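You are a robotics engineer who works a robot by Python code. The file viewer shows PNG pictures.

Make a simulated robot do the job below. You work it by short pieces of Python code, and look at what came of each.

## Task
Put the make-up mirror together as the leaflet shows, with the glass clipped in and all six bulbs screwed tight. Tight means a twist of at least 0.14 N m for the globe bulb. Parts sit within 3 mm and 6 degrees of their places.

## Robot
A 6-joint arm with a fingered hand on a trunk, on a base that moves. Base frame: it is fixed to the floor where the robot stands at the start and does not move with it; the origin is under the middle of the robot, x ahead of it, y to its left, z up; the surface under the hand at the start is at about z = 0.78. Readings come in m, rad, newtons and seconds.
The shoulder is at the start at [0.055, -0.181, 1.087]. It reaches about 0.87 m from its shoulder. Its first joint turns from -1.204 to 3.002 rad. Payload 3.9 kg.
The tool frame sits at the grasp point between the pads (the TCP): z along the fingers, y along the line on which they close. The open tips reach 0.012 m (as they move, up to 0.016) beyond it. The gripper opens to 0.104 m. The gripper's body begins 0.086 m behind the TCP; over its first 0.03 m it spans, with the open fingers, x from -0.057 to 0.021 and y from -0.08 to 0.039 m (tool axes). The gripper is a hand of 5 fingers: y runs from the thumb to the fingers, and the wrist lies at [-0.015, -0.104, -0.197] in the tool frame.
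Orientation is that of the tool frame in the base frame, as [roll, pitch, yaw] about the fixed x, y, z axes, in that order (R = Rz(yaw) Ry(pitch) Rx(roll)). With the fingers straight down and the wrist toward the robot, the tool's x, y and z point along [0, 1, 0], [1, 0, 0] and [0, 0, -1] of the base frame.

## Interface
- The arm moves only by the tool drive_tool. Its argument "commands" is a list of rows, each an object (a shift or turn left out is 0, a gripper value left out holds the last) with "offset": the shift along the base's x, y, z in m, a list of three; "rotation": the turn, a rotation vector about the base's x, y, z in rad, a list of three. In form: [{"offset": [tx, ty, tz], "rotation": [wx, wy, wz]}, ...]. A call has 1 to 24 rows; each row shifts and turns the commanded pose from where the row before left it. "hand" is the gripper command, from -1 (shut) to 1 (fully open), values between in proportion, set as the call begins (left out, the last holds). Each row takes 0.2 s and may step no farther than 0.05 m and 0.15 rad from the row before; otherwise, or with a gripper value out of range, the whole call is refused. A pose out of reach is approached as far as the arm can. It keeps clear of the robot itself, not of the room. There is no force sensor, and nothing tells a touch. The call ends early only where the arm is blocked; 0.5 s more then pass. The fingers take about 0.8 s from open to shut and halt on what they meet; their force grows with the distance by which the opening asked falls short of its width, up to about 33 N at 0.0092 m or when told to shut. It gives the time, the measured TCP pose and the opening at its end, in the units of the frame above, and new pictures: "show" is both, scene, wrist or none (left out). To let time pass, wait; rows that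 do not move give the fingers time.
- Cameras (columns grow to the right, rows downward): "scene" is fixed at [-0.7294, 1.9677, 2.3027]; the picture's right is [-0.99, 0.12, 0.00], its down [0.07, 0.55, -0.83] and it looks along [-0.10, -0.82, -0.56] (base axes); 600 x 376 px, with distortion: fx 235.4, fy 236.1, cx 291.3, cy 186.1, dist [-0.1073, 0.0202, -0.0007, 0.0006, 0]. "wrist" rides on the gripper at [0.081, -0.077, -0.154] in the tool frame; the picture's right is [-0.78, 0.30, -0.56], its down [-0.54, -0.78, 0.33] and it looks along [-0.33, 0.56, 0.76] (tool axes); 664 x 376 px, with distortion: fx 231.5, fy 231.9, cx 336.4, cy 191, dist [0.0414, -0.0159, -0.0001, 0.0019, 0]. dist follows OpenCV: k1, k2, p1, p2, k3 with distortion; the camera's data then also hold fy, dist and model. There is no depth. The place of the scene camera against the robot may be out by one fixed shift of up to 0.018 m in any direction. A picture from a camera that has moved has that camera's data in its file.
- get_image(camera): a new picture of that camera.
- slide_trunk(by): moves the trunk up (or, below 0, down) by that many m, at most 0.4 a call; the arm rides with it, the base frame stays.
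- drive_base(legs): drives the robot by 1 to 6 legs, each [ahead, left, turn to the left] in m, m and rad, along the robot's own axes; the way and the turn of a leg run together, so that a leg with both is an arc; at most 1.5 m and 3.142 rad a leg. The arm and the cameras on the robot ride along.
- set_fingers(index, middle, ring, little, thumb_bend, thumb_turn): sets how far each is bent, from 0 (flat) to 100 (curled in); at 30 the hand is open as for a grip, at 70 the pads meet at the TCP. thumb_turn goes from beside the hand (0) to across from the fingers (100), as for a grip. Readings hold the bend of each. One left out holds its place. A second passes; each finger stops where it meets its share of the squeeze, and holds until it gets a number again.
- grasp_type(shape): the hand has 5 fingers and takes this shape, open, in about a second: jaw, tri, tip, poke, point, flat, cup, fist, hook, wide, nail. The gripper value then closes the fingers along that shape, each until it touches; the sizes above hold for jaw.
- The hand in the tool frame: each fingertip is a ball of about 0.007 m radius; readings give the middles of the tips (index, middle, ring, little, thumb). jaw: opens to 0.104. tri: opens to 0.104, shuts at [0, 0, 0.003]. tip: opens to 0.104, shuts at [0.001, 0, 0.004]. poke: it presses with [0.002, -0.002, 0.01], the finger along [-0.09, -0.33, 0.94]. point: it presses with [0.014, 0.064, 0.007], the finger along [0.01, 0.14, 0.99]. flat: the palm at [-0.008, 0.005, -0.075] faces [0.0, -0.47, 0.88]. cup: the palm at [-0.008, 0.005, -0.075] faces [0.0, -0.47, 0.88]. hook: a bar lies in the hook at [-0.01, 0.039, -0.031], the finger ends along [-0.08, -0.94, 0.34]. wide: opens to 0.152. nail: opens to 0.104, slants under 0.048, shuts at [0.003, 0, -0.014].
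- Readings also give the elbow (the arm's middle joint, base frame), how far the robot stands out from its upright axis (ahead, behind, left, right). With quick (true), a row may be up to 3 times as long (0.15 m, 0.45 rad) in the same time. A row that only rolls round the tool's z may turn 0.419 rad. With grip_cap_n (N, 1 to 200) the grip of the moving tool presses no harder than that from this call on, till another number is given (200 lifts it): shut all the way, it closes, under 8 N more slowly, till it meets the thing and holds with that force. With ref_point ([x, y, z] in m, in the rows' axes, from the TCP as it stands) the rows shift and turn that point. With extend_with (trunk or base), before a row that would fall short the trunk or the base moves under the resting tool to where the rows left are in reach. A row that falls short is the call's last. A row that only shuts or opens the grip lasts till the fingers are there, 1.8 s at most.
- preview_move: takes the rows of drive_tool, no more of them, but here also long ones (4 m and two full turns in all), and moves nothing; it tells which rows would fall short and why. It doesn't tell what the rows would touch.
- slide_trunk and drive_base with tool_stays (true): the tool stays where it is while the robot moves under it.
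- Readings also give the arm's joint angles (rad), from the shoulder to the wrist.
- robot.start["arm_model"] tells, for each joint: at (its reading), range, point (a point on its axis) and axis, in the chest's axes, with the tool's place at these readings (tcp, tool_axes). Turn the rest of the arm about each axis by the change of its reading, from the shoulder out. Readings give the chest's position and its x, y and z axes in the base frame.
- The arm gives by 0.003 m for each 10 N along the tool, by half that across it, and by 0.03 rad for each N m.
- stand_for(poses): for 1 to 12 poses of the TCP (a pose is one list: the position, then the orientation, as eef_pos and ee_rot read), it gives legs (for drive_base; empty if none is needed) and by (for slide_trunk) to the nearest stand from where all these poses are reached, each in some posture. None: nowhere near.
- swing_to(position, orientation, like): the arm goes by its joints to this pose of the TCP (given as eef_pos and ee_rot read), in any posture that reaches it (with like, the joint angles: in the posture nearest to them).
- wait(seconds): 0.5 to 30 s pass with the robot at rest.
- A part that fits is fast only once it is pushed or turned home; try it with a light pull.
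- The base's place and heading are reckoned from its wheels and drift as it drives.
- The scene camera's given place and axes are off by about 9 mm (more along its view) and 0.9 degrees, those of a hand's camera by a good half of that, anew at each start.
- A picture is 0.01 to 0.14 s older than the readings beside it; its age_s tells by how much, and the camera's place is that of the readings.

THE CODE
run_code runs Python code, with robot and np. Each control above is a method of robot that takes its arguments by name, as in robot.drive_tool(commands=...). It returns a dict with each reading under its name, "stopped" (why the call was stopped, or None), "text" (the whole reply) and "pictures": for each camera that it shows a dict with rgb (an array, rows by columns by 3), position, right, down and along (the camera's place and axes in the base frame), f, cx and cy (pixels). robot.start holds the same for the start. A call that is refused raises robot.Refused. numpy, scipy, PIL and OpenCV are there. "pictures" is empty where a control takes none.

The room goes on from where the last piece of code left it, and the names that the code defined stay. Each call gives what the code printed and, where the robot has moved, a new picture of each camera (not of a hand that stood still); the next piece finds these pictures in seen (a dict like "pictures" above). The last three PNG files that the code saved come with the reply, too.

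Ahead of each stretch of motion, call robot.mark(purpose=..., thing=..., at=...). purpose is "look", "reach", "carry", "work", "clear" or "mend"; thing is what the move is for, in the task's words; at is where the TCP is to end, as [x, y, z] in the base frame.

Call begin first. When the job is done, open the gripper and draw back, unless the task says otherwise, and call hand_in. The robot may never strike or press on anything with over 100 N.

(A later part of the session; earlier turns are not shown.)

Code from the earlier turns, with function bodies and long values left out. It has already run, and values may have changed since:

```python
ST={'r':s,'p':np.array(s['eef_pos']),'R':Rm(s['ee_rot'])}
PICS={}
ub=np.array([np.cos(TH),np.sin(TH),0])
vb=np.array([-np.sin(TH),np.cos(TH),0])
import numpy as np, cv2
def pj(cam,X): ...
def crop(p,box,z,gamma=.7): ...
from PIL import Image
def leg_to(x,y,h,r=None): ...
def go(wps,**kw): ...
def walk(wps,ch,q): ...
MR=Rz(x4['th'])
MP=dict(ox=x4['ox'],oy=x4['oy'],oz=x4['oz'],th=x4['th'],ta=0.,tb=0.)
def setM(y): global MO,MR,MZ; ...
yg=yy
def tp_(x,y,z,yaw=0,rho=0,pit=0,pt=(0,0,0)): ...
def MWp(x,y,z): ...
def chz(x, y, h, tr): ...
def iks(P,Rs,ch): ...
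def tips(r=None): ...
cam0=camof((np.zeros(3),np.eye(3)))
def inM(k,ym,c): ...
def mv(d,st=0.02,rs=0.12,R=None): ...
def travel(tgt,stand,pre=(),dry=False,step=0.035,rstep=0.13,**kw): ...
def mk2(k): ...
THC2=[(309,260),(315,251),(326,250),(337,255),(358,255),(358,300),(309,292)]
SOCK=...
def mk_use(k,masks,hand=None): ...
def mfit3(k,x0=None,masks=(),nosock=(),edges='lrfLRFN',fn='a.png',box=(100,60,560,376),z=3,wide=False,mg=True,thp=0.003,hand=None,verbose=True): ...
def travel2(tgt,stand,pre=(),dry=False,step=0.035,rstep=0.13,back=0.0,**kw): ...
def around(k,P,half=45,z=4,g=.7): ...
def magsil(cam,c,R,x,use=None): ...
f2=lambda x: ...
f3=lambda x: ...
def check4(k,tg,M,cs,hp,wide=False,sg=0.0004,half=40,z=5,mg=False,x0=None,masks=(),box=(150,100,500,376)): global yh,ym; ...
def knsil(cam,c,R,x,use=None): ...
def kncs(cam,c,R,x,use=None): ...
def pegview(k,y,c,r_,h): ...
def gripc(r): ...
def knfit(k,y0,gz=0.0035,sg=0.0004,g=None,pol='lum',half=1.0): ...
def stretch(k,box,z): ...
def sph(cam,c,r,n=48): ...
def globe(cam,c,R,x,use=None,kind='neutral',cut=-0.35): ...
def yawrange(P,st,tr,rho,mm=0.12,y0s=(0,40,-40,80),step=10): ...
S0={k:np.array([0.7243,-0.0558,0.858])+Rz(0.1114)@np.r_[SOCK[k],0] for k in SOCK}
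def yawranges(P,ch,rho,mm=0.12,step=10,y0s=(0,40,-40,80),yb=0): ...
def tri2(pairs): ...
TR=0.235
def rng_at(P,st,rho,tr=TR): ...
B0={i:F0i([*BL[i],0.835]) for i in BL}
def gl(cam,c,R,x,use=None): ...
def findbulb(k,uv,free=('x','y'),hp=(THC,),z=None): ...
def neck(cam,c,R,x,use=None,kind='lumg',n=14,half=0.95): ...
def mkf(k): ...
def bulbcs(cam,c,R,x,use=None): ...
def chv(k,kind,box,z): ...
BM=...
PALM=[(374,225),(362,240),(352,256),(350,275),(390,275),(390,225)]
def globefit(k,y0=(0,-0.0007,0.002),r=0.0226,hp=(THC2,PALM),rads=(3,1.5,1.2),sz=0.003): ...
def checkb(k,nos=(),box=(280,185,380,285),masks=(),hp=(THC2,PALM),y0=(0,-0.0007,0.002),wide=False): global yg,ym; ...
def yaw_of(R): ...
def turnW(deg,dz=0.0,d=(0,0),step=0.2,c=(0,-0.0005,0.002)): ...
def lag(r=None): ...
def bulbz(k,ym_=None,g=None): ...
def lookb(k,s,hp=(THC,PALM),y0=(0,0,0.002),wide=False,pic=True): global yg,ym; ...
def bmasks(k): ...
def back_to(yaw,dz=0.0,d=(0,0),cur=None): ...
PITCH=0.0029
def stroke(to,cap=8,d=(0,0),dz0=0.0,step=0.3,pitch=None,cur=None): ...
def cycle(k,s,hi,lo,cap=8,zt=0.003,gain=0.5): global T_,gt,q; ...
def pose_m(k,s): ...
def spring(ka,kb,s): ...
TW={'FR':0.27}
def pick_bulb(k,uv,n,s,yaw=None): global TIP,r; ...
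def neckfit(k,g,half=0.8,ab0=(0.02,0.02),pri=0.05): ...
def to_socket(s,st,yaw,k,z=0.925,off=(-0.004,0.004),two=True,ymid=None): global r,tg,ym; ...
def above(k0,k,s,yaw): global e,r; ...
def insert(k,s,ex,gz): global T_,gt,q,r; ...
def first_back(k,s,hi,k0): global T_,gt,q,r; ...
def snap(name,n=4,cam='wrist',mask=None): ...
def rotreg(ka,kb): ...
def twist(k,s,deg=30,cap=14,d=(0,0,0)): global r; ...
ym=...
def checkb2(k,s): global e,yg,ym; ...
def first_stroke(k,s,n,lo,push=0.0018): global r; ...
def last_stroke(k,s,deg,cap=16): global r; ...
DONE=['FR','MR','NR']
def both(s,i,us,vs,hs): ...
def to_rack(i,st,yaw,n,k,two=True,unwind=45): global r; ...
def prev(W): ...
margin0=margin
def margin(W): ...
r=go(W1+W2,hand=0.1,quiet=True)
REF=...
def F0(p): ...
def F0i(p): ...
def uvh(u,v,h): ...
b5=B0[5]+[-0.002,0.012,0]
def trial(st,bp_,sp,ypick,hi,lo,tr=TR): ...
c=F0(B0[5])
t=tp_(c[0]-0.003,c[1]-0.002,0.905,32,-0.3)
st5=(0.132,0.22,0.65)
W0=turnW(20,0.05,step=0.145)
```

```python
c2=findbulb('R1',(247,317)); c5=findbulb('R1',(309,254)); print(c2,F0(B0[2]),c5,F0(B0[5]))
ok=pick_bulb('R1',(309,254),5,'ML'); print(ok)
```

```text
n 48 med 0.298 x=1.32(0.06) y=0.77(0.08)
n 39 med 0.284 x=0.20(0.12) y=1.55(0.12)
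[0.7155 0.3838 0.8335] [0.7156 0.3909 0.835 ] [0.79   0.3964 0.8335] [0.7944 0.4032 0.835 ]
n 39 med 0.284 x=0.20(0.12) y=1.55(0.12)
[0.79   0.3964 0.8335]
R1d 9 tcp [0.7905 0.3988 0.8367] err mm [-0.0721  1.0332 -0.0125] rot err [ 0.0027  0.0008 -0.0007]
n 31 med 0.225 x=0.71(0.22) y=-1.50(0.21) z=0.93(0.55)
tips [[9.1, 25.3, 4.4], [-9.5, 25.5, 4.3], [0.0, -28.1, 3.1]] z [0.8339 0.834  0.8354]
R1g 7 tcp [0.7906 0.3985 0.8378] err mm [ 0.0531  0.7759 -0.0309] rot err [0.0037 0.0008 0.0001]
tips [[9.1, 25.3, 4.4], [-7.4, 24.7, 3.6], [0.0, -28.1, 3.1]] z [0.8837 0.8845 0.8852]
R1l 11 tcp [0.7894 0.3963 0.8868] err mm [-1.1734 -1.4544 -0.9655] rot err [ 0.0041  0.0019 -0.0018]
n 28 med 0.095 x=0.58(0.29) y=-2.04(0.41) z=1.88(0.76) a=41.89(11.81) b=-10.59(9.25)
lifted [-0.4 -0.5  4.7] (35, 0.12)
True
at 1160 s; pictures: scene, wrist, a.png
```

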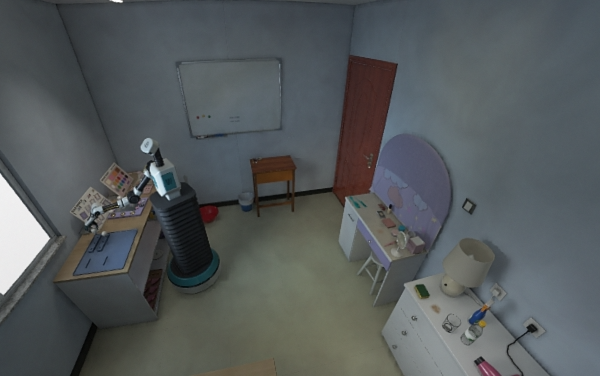

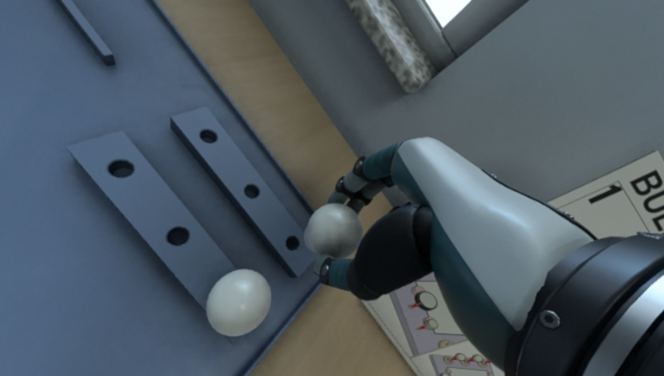

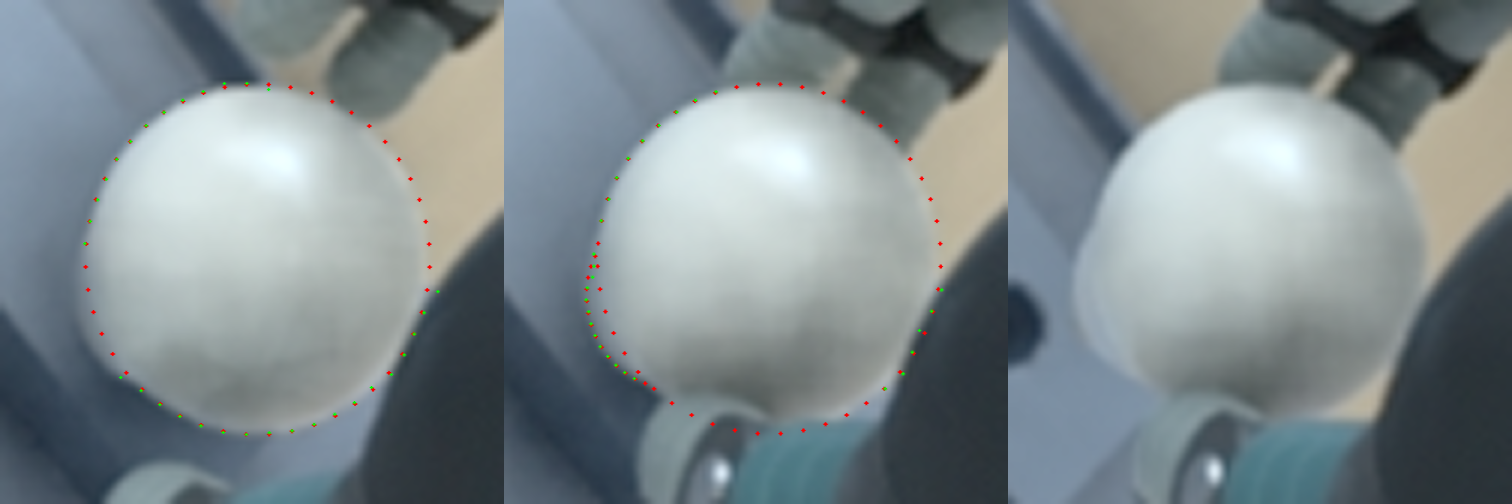

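```python
B0[2]=F0i(c2); TIP=np.array([-0.0003,-0.001,0.0508]); tg=np.r_[SOCK['ML'],0]
def carry(s,yaw,k,z=0.915,off=(-0.002,0.004)):
    global r,ym
    P=MWp(tg[0]+off[0],tg[1]+off[1],0); y0=yaw_of(ST['R']); p0=ST['p'].copy(); pe=np.r_[P[:2],z]; u=(pe-p0)*[1,1,0]
    W=[(p0+0.06*u+[0,0,0.022],tp_(0,0,0,y0+7,-0.3)[1],0.03,0.13),(p0+0.2*u+[0,0,0.925-p0[2]],tp_(0,0,0,y0+0.2*(yaw-y0),-0.3)[1],0.03,0.14),(p0+0.85*u+[0,0,0.925-p0[2]],tp_(0,0,0,y0+0.85*(yaw-y0),-0.3)[1],0.03,0.14),(pe,tp_(0,0,0,yaw,-0.3)[1],0.022,0.13)]
    m=margin0(W); print('margin',m.round(2))
    if m<0.05: print('NOT MOVED'); return
    r=go(W,quiet=True); lag(); tips(); p=snap(k,10); ym=mfit3(k,masks=[BM]+bmasks(k),wide=True,mg=False,nosock=tuple(DONE),box=(0,0,664,376),z=2); print((globefit(k,sz=0.0005)*1000).round(1),(inM(k,ym,TIP)[0]-tg)*1000)
carry('ML',129,'R2')
```

```text
margin 0.14
yaw 129.0 lag mm [-0.2 -1.4  0.2] mrad [5. 3. 5.] gap 0.0374 q [ 0.47  0.83  0.    1.06  1.35 -1.86 -1.81]
tips [[9.1, 25.3, 4.4], [-7.4, 24.7, 3.6], [0.0, -28.1, 3.1]] z [0.9108 0.9116 0.9121]
R2 11 tcp [0.7019 0.08   0.9147] err mm [-0.5246 -4.8025 -0.3372] rot err [0.0015 0.0041 0.0024]
n 134 med 0.182 ox=721.32(0.08) oy=-38.54(0.10) oz=801.25(0.23) th=128.10(0.77) ta=6.03(1.88) tb=-1.72(2.08)
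[ 0.3 -2.   2.1] [-3.2698  5.0205 61.9339]
at 1163 s; pictures: scene, wrist, a.png
```

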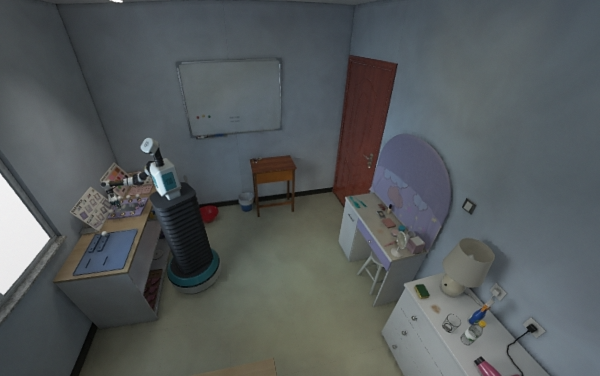

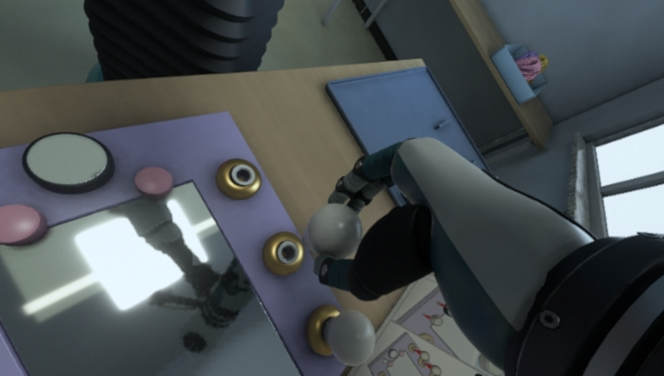

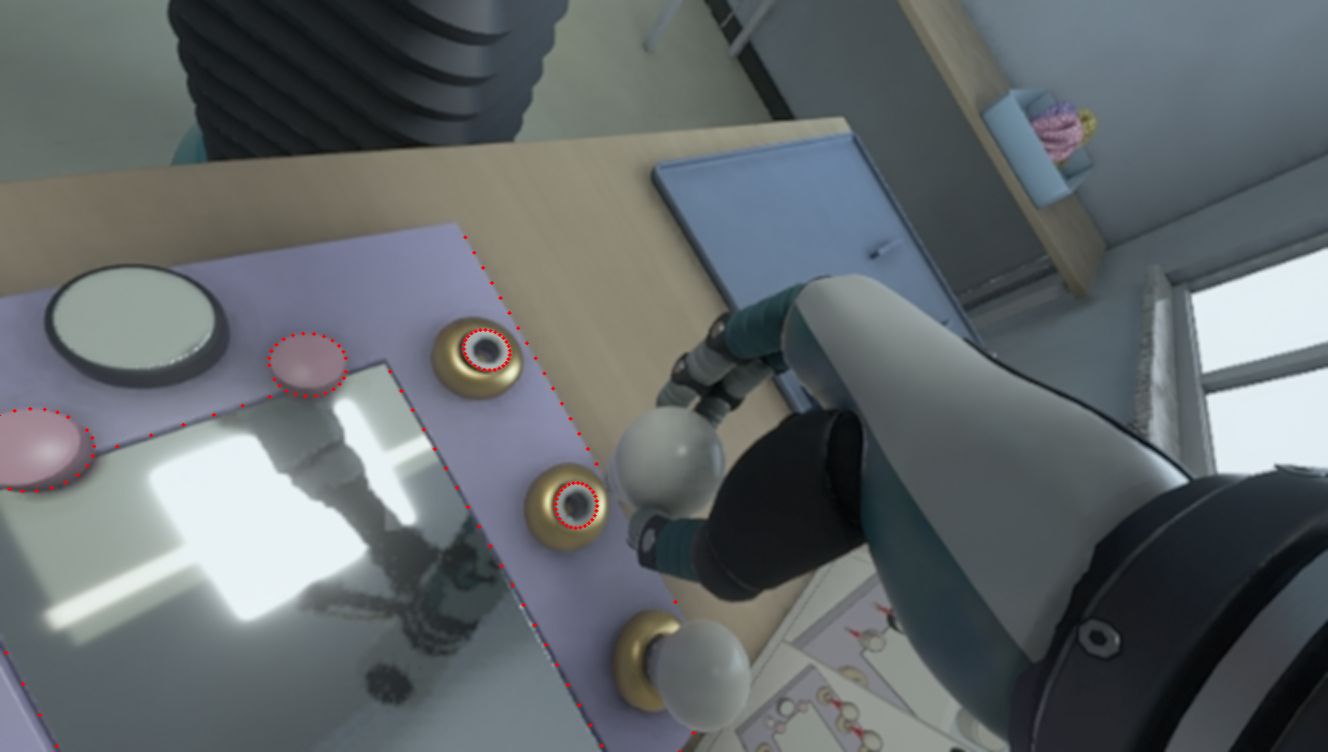

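```python
TIP=np.array([0.0,-0.0014,0.0502]); setM(dict(ym,ta=0,tb=0)); cur=inM('R2',ym,[0,0,0])[0]; pe=ST['p']+MR@(tg+[0,0,0.054]-cur)
for hi in (135,137,139,141,143):
    print(hi,margin0([(pe,tp_(0,0,0,hi,-0.3)[1])]).round(2),end='; ')
for lo in (-88,-91,-94,-97):
    print(lo,margin0([(pe,tp_(0,0,0,y,-0.3)[1]) for y in np.linspace(130,lo,10)]).round(2),end='; ')
above('R2','R3','ML',136)
```

```text
135 0.04; 137 -0.02; 139 -0.02; 141 -0.03; 143 -0.04; -88 0.14; -91 0.14; -94 0.13; -97 0.12; margin 0.1
yaw 136.0 lag mm [ 0.7 -1.6 -0.5] mrad [-2.  2.  2.] gap 0.0374 q [ 0.64  0.72  0.    0.74  1.09 -1.88 -2.12]
R3 11 tcp [0.7036 0.0764 0.8741] err mm [-2.4781 -4.1585 -0.9115] rot err [-0.0046  0.0028  0.0007]
n 105 med 0.161 ox=719.04(0.10) oy=-36.98(0.11) oz=800.37(0.23) th=128.83(0.89) ta=6.17(1.73) tb=3.16(2.23)
in hand [ 0.4 -1.5  3.2] neck ab [61. 44.] 22 globe [-0.2 -1.1 69.7] tip [ 0.1 -1.5 22.8] tcp [-0.9  0.4 72.9]
at 1164 s; pictures: scene, wrist, b.png, a.png
```

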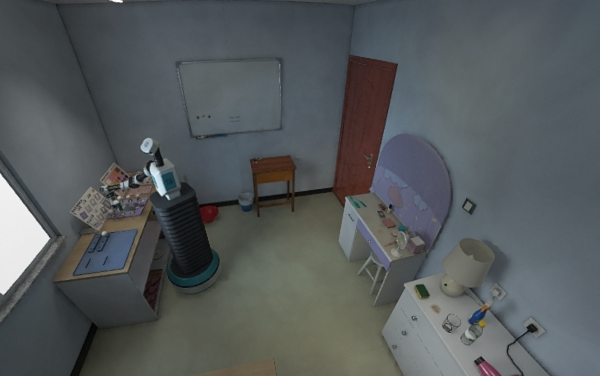

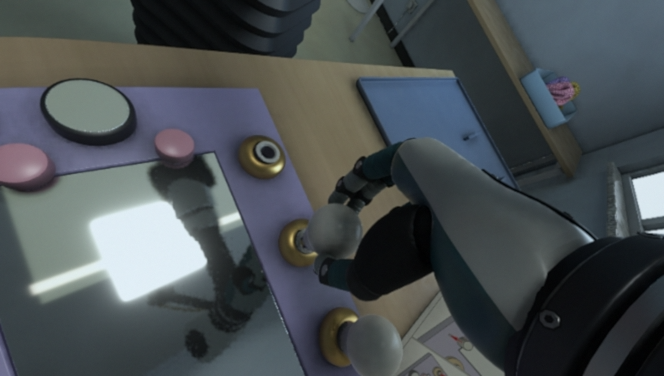

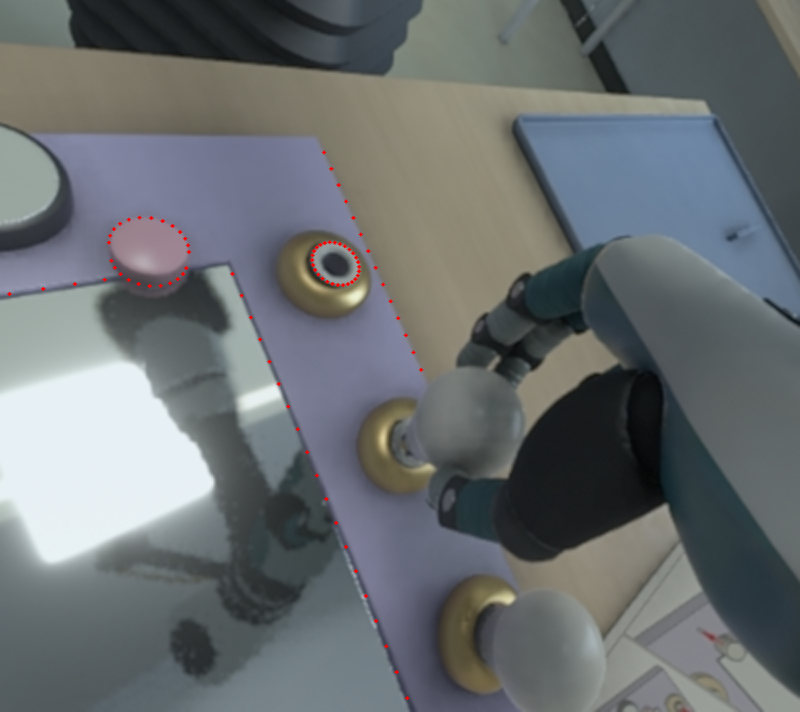

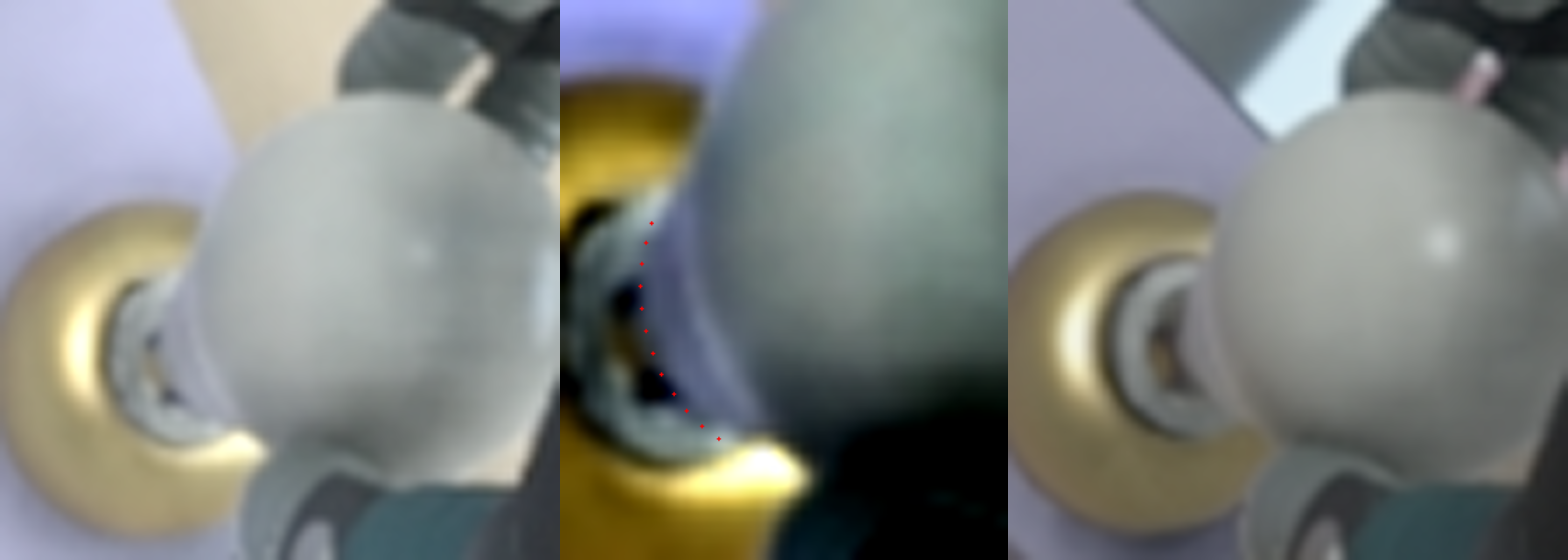

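```python
setM(dict(ym,ta=0,tb=0)); tipt=yg+np.array([0.044*0.047,0.012*0.047,0.047]); e=inM('R3',ym,tipt)[0]-tg; eg=inM('R3',ym,yg)[0]-tg; print(e*1000,eg*1000)
R=tp_(0,0,0,133,-0.3)[1]; p0=ST['p'].copy(); f=lambda d:(p0+MR@np.array(d)+ST['R']@yg-R@yg,R)
dz=0.0595-eg[2]-0.0012; mid=0.5*(e+eg)
W=[f([-e[0],-e[1],-0.0005])+(0.002,0.03),f([-e[0],-e[1],dz+0.0025])+(0.0025,),f([-mid[0],-mid[1],dz])+(0.0015,)]; print(margin0(W))
```

```text
[-2.0842 -2.6631 22.7546] [-0.222  -1.1149 69.7411]
0.13215526514211406
at 1164 s; pictures: none, as the robot has not moved
```

```python
r=go(W,quiet=True); lag(); tips(); q,gt,T_=lookb('R4','ML',hp=(THC2,PALM),y0=yg,pic=False); ab,n=neckfit('R4',gt); print('neck ab',(ab*1000).round(0),n,'globe by grip',((inM('R4',ym,globefit('R4',yg,sz=0.0005))[0]-tg)*1000).round(1))
Image.fromarray(np.hstack([crop(PICS[k],(280,190,370,270),6,.6) for k in ('R4','Q4','N7')])).save('a.png')
```

```text
yaw 133.0 lag mm [ 0.2 -2.   1.7] mrad [1. 5. 7.] gap 0.038 q [ 0.68  0.7   0.    0.63  1.06 -1.84 -2.14]
tips [[9.1, 25.3, 4.4], [-7.4, 24.7, 3.6], [0.0, -28.8, 1.4]] z [0.8608 0.8616 0.8638]
R4 9 tcp [0.7057 0.0775 0.8639] err mm [-1.3602 -5.1409  0.3471] rot err [-0.0013  0.0081  0.0048]
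n 95 med 0.141 ox=719.81(0.08) oy=-37.72(0.14) oz=800.72(0.38) th=129.97(0.98) ta=5.98(1.69) tb=-0.01(2.91)
R4 globe height 61.28 miss [ 0.92 -0.14] in hand [ 1.2 -1.6  1.2] (32, 0.15) tcp [ 1.   1.9 62.5]
neck ab [12. 39.] 20 globe by grip [ 1.2  1.7 58.6]
at 1166 s; pictures: scene, wrist, a.png
```

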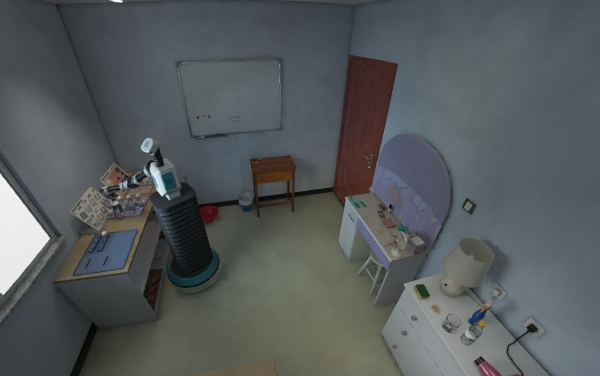

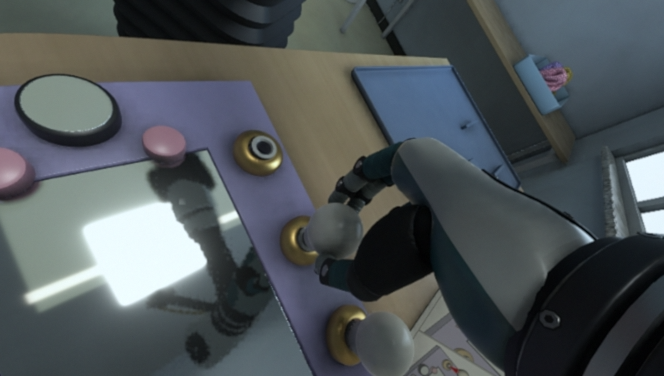

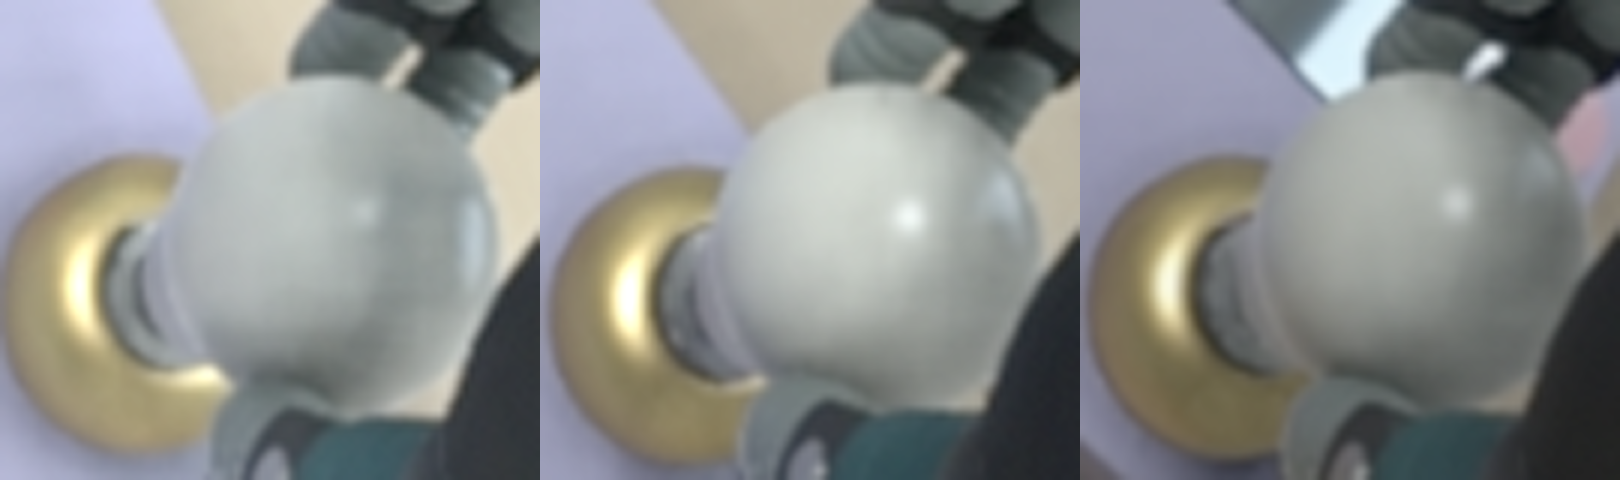

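```python
def first_stroke2(k,s,n,lo,d,c,push=0.002):
    global r
    robot.mark(purpose='work',thing=f'globe bulb {n} (screw it in)',at=[round(float(v),3) for v in ST['p']-[0,0,0.009]])
    p0,R0=ST['p'].copy(),ST['R'].copy(); deg=lo-yaw_of(R0)
    W1=turnW(-30,-push,d,step=0.14,c=c); ST['p'],ST['R']=W1[-1][:2]; W2=turnW(deg+30,PITCH*(deg+30)/360,step=0.28,c=c); ST['p'],ST['R']=p0,R0
    m=margin(W1+W2); print('margin',m.round(2))
    if m<0.05: print('NOT MOVED'); return
    r=go(W1+W2,quiet=True); lag(); tips(); snap(k+'a',6); ga=globefit(k+'a',gt,sz=0.0002)
    r=go([mv([0,0,0.005],0.0025)],hand=-1,grip_cap_n=3,quiet=True); lag(); tips(); snap(k+'b',6); gb=globefit(k+'b',gt,sz=0.0002)
    print('globe px',pj(cam0,np.array([ga,gb])).round(2).tolist())
    Image.fromarray(np.hstack([crop(PICS[k+x],(280,185,380,285),7,.6) for x in 'ab'])).save('a.png')
gt=np.array([0.0004,-0.0013,0.003])
first_stroke2('R5','ML',5,-96,(-0.0011,-0.0013),(0.0004,-0.0012,0.002))
```

```text
margin 0.11
yaw -96.0 lag mm [ 0.9 -0.8  2.2] mrad [-7. -5. -4.] gap 0.0368 q [ 0.41  0.4   0.    1.12 -0.19 -1.92  2.11]
tips [[9.6, 24.4, 3.9], [-9.2, 24.9, 3.0], [-2.2, -28.9, 2.9]] z [0.8583 0.8591 0.8591]
R5a 7 tcp [0.7098 0.076  0.8611] err mm [ 3.6312 -2.8928  1.1645] rot err [-0.0065 -0.0083 -0.0038]
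yaw -96.0 lag mm [ 0.4 -2.3 -0.2] mrad [-7. -1.  1.] gap 0.0375 q [ 0.4   0.4   0.    1.13 -0.18 -1.92  2.1 ]
tips [[8.2, 23.3, 3.7], [-8.5, 25.6, 4.0], [-0.6, -30.1, 2.8]] z [0.8611 0.8607 0.8619]
R5b 7 tcp [0.7088 0.0741 0.8637] err mm [ 2.6247 -4.8049 -1.1943] rot err [-0.0071 -0.006  -0.0001]
globe px [[335.82, 232.1], [333.95, 233.43]]
at 1171 s; pictures: scene, wrist, a.png
```

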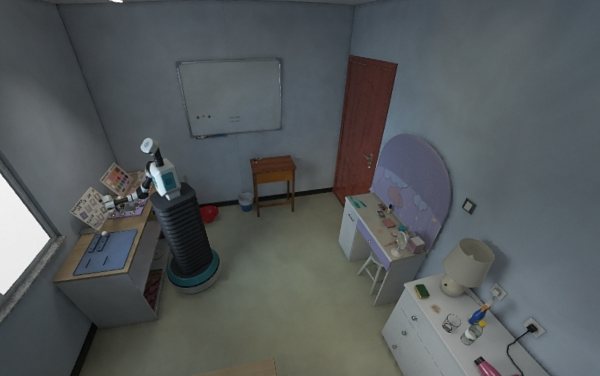

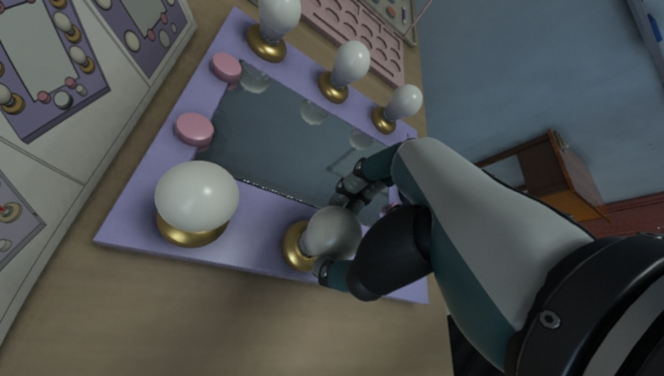

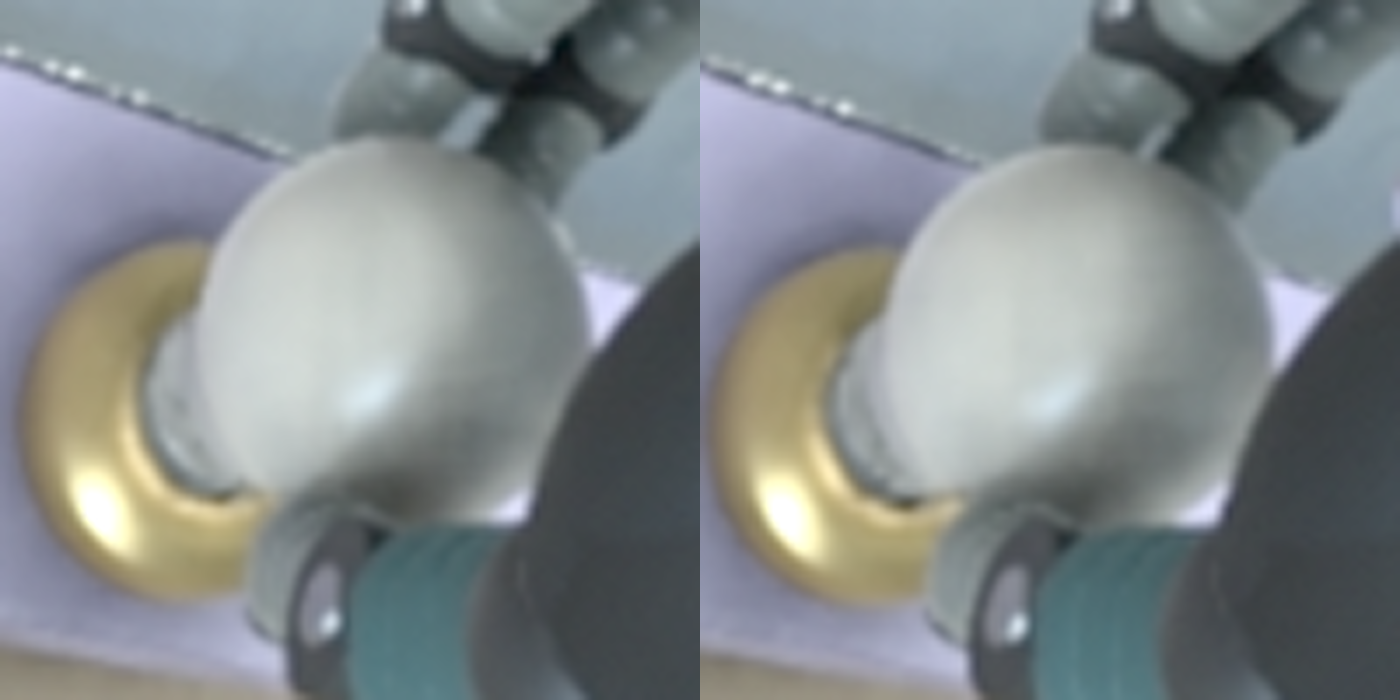

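```python
first_back('R6','ML',132,'R4')
```

```text
shift [-0.3 -0.1 -3.6] margin 0.1
R6 9 tcp [0.7051 0.0768 0.8611] err mm [-0.6452 -4.3633 -0.2308] rot err [ 0.0045  0.0034 -0.0022]
n 95 med 0.172 ox=719.66(0.10) oy=-37.56(0.14) oz=801.34(0.43) th=127.59(1.06) ta=6.21(1.88) tb=1.03(3.24)
R6 globe height 57.80 miss [-0.78  0.14] in hand [ 1.3 -0.3  1.3] (50, 0.21) tcp [ 0.1  1.2 59.1]
at 1175 s; pictures: scene, wrist, a.png
```

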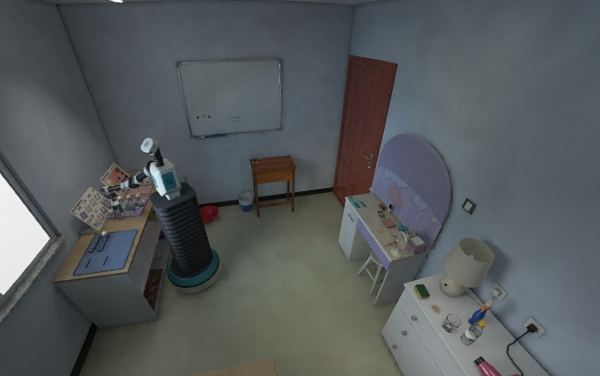

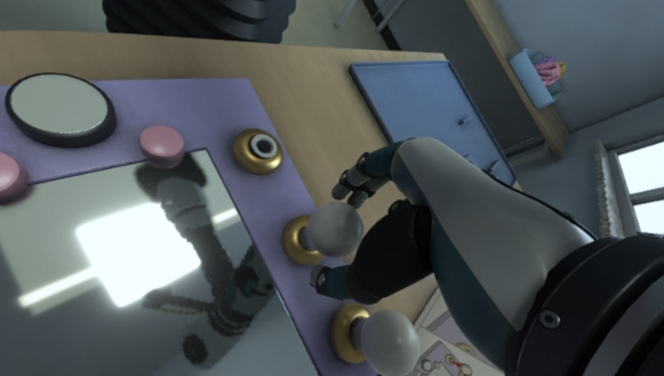

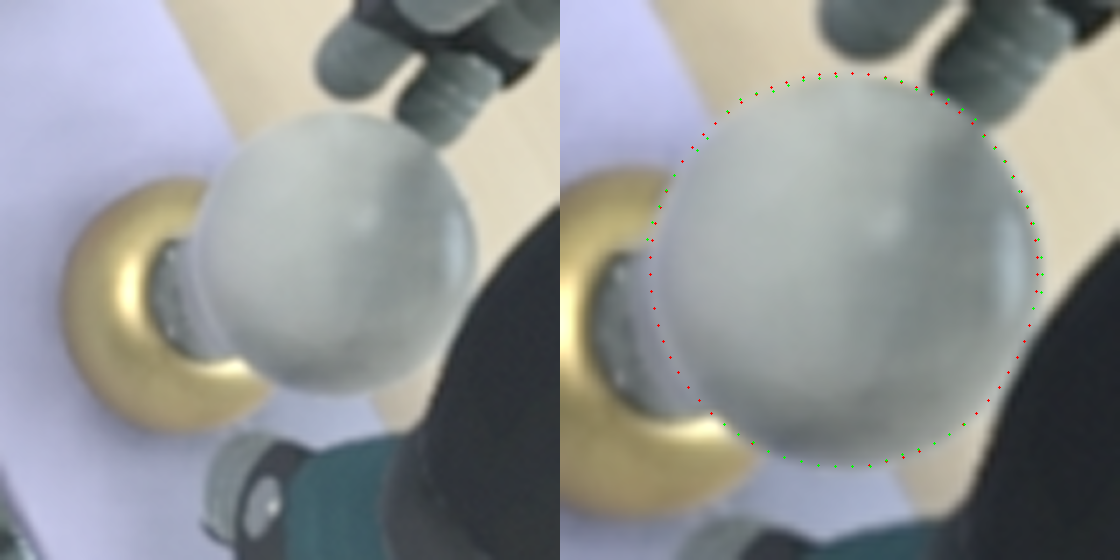

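```python
for k in ('R7','R8','R9'):
    ok=cycle(k,'ML',132,-97)
    if not ok: print('stop at',k); break
```

```text
yaw -97.0 lag mm [-0.2 -2.2  1.1] mrad [-6.  1.  1.] gap 0.0373 q [ 0.41  0.39  0.    1.12 -0.18 -1.92  2.12]
tips [[9.2, 24.0, 4.1], [-8.0, 22.9, 2.7], [-1.3, -28.2, 4.1]] z [0.8574 0.8588 0.8574]
R7e 5 tcp [0.7092 0.0762 0.8603] err mm [ 3.1488 -3.4819 -0.1153] rot err [-0.0048 -0.0023  0.0011]
   in hand at end [ 0.4 -1.3  3.9] [ 1.4 -1.8  3.6] 26.7
margin 0.11
R7 9 tcp [0.7046 0.0747 0.8617] err mm [-1.2123 -5.9161  1.3598] rot err [-0.0004  0.0093  0.0018]
n 97 med 0.146 ox=719.79(0.10) oy=-38.72(0.14) oz=802.12(0.38) th=128.31(1.10) ta=6.70(1.71) tb=1.04(3.01)
R7 globe height 55.91 miss [-0.72  0.12] in hand [ 0.2 -0.1  2.9] (53, 0.2) tcp [-0.6  0.3 58.8]
yaw -97.0 lag mm [ 0.2 -1.9  3.3] mrad [-1.  3. -2.] gap 0.0366 q [ 0.42  0.4   0.    1.11 -0.18 -1.92  2.12]
tips [[8.6, 23.5, 4.4], [-9.7, 24.7, 4.8], [0.0, -27.6, 2.6]] z [0.8574 0.857  0.8594]
R8e 5 tcp [0.7095 0.0753 0.8587] err mm [ 3.0874 -4.2708  0.0973] rot err [-0.0012 -0.0007 -0.0051]
   in hand at end [-1.3 -0.9  5.4] [-1.4 -1.   3.9] 26.7
margin 0.11
R8 9 tcp [0.7057 0.0758 0.8591] err mm [-0.4323 -4.6918  0.509 ] rot err [-0.0016 -0.001   0.0019]
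n 96 med 0.198 ox=720.54(0.09) oy=-37.09(0.16) oz=801.20(0.43) th=127.77(1.13) ta=7.06(1.95) tb=-1.41(3.00)
R8 globe height 54.21 miss [-0.86  0.15] in hand [0.3 0.7 2.9] (49, 0.19) tcp [-0.2 -0.3 57.1]
yaw -97.0 lag mm [-2.1 -1.6  2.8] mrad [-7. -3.  5.] gap 0.0369 q [ 0.41  0.39  0.    1.11 -0.19 -1.92  2.12]
tips [[8.7, 24.5, 3.5], [-9.1, 23.7, 4.0], [0.0, -26.4, 3.5]] z [0.8562 0.8556 0.8561]
R9e 5 tcp [0.7079 0.0776 0.8584] err mm [ 1.42   -2.1283  1.6008] rot err [-0.006  -0.0054  0.0026]
   in hand at end [ 0.3 -1.   5.3] [ 0.3 -0.4  3.7] 26.1
margin 0.1
R9 9 tcp [0.7047 0.0775 0.8574] err mm [-1.5113 -3.1767  0.6437] rot err [ 0.001   0.0056 -0.0058]
n 95 med 0.132 ox=720.44(0.08) oy=-37.62(0.12) oz=800.81(0.38) th=128.21(0.94) ta=5.33(1.57) tb=0.21(2.94)
R9 globe height 52.09 miss [-0.6   0.11] in hand [ 0.8 -1.6  3.9] (53, 0.17) tcp [-0.9  1.9 56. ]
at 1203 s; pictures: scene, wrist, a.png
```

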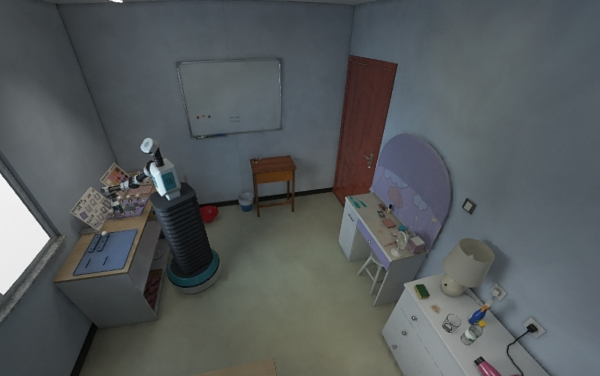

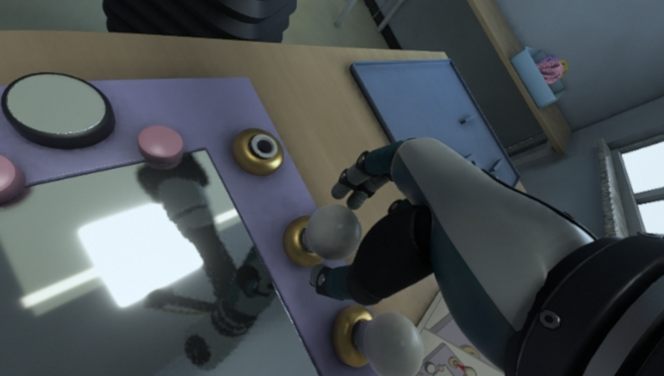

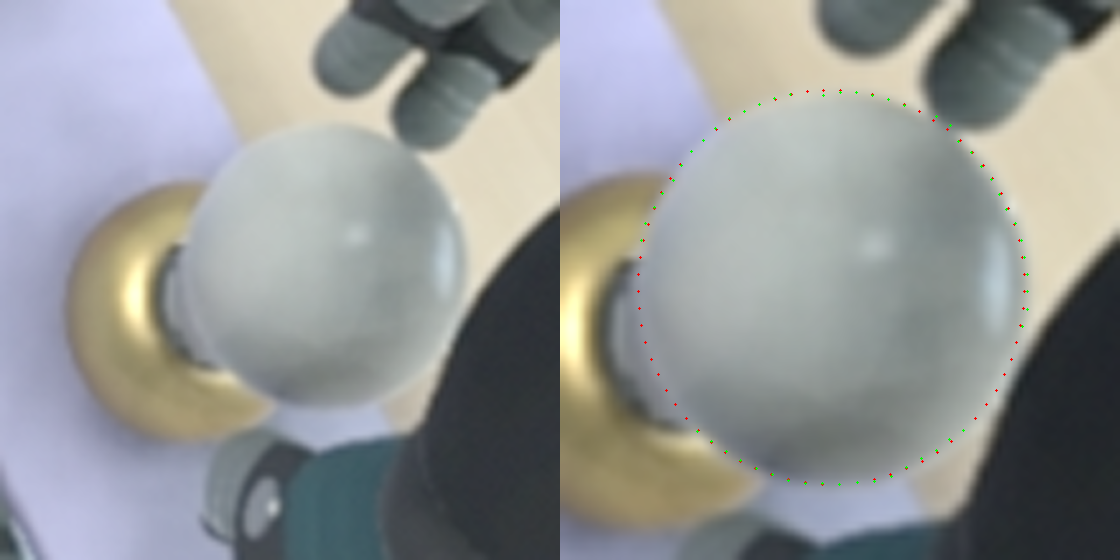

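```python
res=last_stroke('R10','ML',200,cap=15); print(res)
```

```text
margin 0.11 20
yaw -68.0 lag mm [-3.6 -3.2  3.3] mrad [ 0. -2.  5.] gap 0.0332 q [ 0.2   0.42  0.    1.38 -0.22 -1.72  1.74]
tips [[9.0, 24.2, 3.8], [-9.1, 21.6, 4.1], [-2.7, -27.3, 2.9]] z [0.8545 0.8542 0.8556]
R10b 11 tcp [0.7065 0.0765 0.8564] err mm [-0.8238 -2.3816  1.3352] rot err [ 0.0024 -0.004   0.0009]
yaw -68.0 lag mm [-0.3 -1.9  4.1] mrad [ 2. -4. -2.] gap 0.0573 q [ 0.21  0.42  0.    1.37 -0.22 -1.72  1.74]
R10c 11 tcp [0.7101 0.0763 0.8566] err mm [ 2.7702 -2.5521  1.5404] rot err [ 0.0054 -0.006  -0.0003]
camera: shift mm [2.8 0.4 0.2] turn mrad [ 2.7 -0.4 -2.7] -> twist N m 0.09 | readings [ 1.7 -1.5 -7. ]
flow: n 276 shift [2.7 1.  0.4] turn mrad [ 3.5 -1.6 -2.8] -> twist N m 0.09 res 0.17
(np.float64(0.08998576488042347), np.float64(0.09208525043584001))
at 1211 s; pictures: scene, wrist, a.png
```

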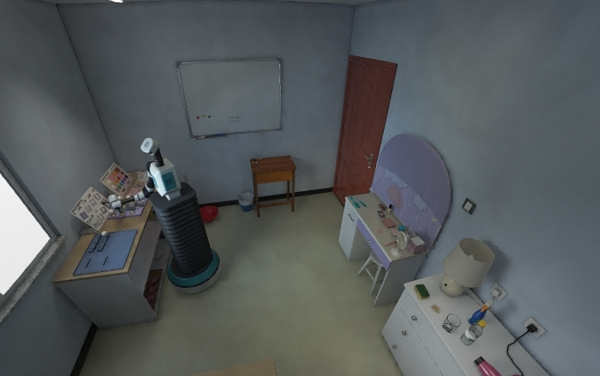

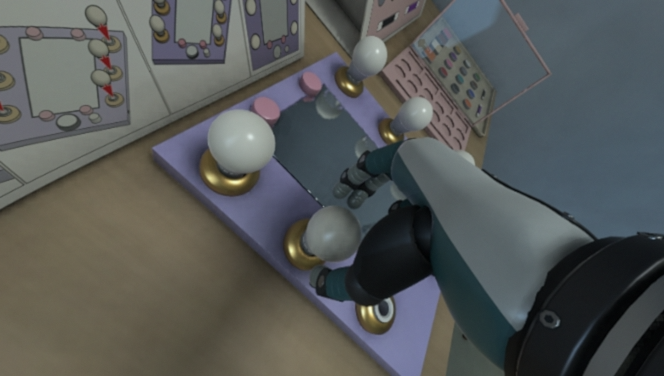

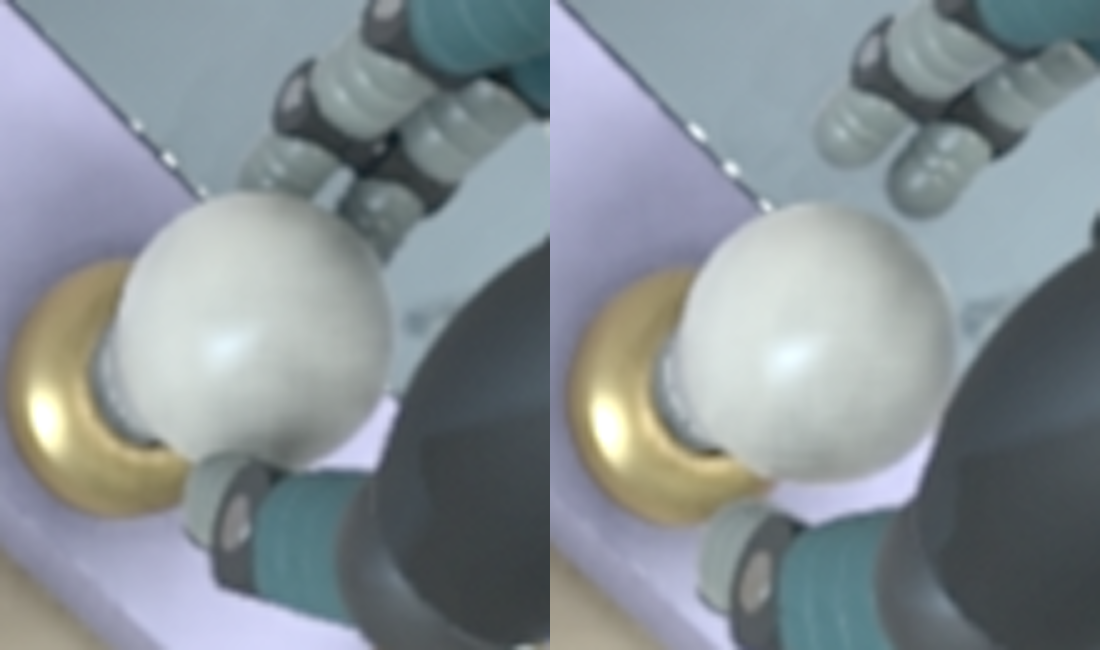

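```python
y2=mfit3('R10c',masks=[BM]+bmasks('R10c'),mg=False,nosock=tuple(DONE)+('ML',),fn='b.png',wide=True,box=(100,0,550,376),z=2)
T2=inM('R10c',y2,[0,0,0])[0]-tg; g=globefit('R10c',(0.0,-0.001,0.004),rads=(5,2.5,1.5,1.2)); print('tcp',T2*1000,g*1000,globefit.q)
print(margin0(turnW(-32,0,step=0.1)))
```

```text
n 135 med 0.094 ox=723.15(0.06) oy=-34.85(0.05) oz=800.94(0.11) th=131.35(0.61) ta=3.67(1.01) tb=-1.14(1.46)
tcp [ 1.6784 -2.3909 55.3167] [-2.4053  0.3474  9.8923] (38, 0.18)
0.11389367204557876
at 1211 s; pictures: b.png
```

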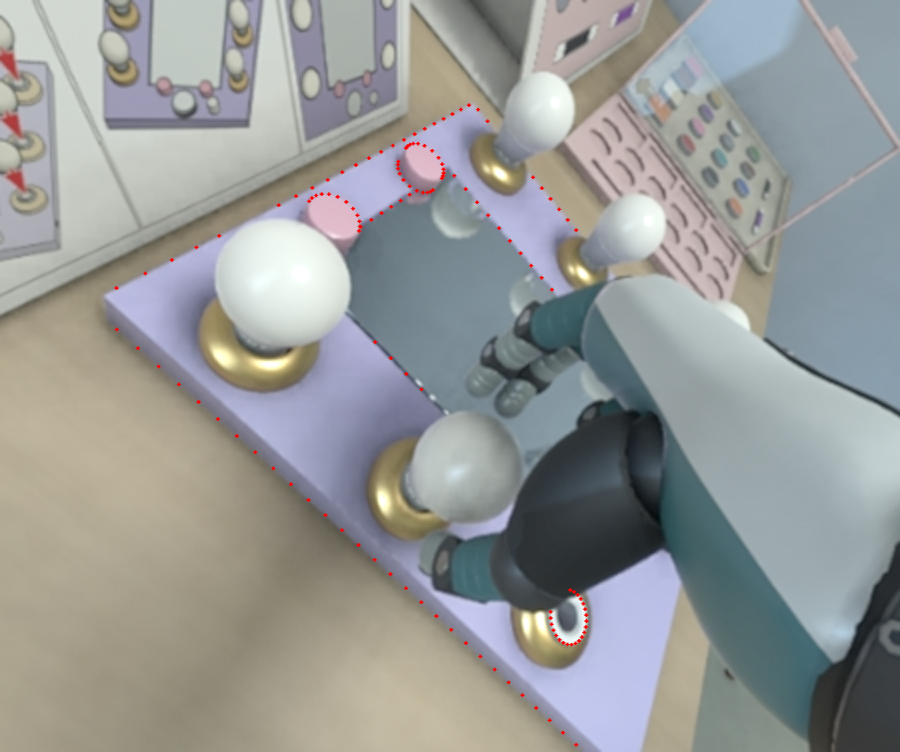

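```python
res=twist('R11','ML',32,cap=15,d=(-0.0014,0.0016,-0.001)); print(res)
```

```text
yaw -100.0 lag mm [ 2.7 -0.8  1.5] mrad [-6. -3. 12.] gap 0.0354 q [ 0.44  0.39  0.    1.06 -0.18 -1.92  2.16]
tips [[10.3, 24.1, 3.1], [-9.4, 25.7, 4.4], [-3.6, -26.1, 2.2]] z [0.8526 0.8512 0.8534]
R11b 11 tcp [0.7108 0.0775 0.8555] err mm [ 5.4263 -2.7487  1.3825] rot err [-0.0046 -0.0072  0.0093]
yaw -100.0 lag mm [-0.1 -0.1  1.8] mrad [-6.  0.  2.] gap 0.0564 q [ 0.44  0.39  0.    1.06 -0.18 -1.92  2.17]
R11c 11 tcp [0.7083 0.0779 0.8563] err mm [ 2.8701 -2.3254  2.1639] rot err [-0.0041 -0.0049 -0.0001]
camera: shift mm [-2.2  0.4  0.3] turn mrad [ 2.5  2.3 -9. ] -> twist N m 0.30 | readings [  0.5   3.  -10. ]
flow: n 229 shift [-2.1  0.1 -0.1] turn mrad [  0.7   1.8 -10.4] -> twist N m 0.35 res 0.14
(np.float64(0.30084154518844347), np.float64(0.3457012694084643))
at 1214 s; pictures: scene, wrist, a.png
```

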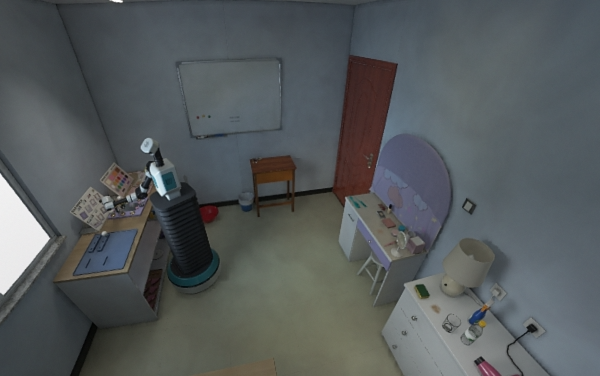

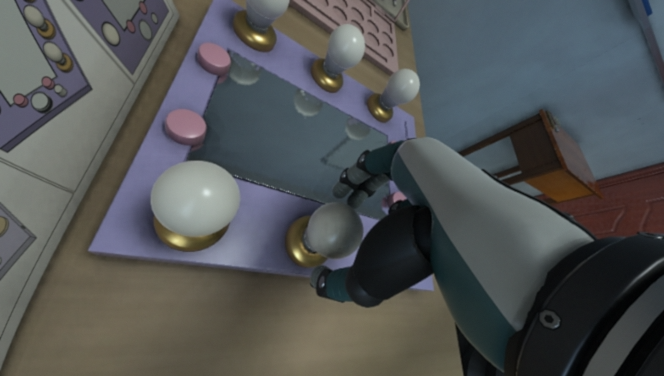

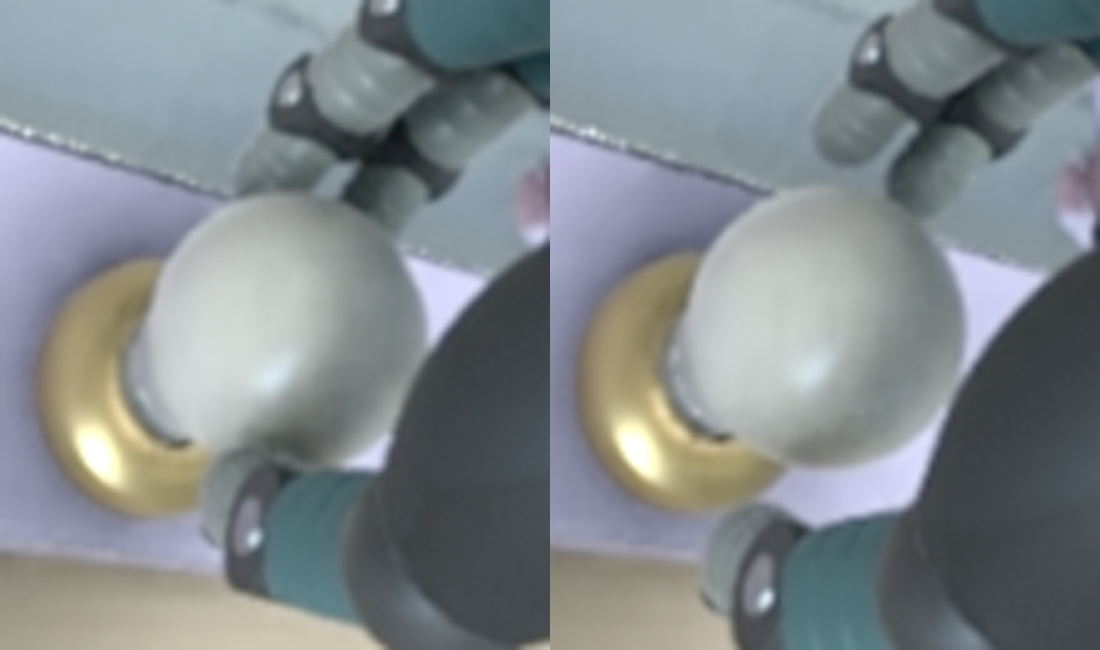

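```python
DONE.append('ML'); TW['ML']=0.32
y3=mfit3('R11c',masks=[BM]+bmasks('R11c'),mg=False,nosock=tuple(DONE),fn=None,wide=True)
y4=mfit3('R9e',masks=[BM]+bmasks('R9e'),mg=False,nosock=tuple(DONE),fn=None,wide=True)
b=ST['r']['robot x, y, heading']; bb=F0i([b[0],b[1],0]); now=(round(bb@ub,3),round(bb@vb,3),round(b[2]-(MP['th']-REF[2]),3)); print(now, F0(B0[2]),c2)
for st in [now,(0.09,0.36,0.35),(0.09,0.3,0.5),(0.1,0.28,0.5),(0.08,0.26,0.55),(0.06,0.22,0.6),(0.05,0.22,0.65),(0.11,0.32,0.45),(0.13,0.33,0.5)]:
    print(st,'sock',rng_at(S0['NL'],st,-0.3),'up',rng_at(S0['NL']+[0,0,0.07],st,-0.3),'pick',rng_at(B0[2],st,-0.3))
```

```text
n 133 med 0.123 ox=723.20(0.05) oy=-35.49(0.09) oz=801.90(0.23) th=129.72(0.55) ta=-1.15(1.30) tb=-1.36(1.49)
n 140 med 0.143 ox=722.85(0.04) oy=-34.72(0.07) oz=801.24(0.21) th=128.77(0.50) ta=1.42(1.13) tb=-1.01(1.63)
(np.float64(0.131), np.float64(0.22), np.float64(0.647)) [0.7171 0.3787 0.8335] [0.7155 0.3838 0.8335]
(np.float64(0.131), np.float64(0.22), np.float64(0.647)) sock (77, 147) up (-52, -17) pick (-7, 97)
(0.09, 0.36, 0.35) sock (-134, 100) up (-89, 105) pick (0, 45)
(0.09, 0.3, 0.5) sock (-96, 128) up (58, 118) pick (-21, 63)
(0.1, 0.28, 0.5) sock (-91, 128) up (63, 123) pick (-1, 68)
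(0.08, 0.26, 0.55) sock (-88, 131) up (61, 126) pick (-8, 56)
(0.06, 0.22, 0.6) sock (-85, 134) up (54, 124) pick (14, 14)
(0.05, 0.22, 0.65) sock (-87, 137) up (67, 127) pick (17, 17)
(0.11, 0.32, 0.45) sock (-94, 125) up (55, 120) pick (-4, 70)
(0.13, 0.33, 0.5) sock (-91, 13) up (78, 128) pick (-31, 88)
at 1214 s; pictures: none, as the robot has not moved
```

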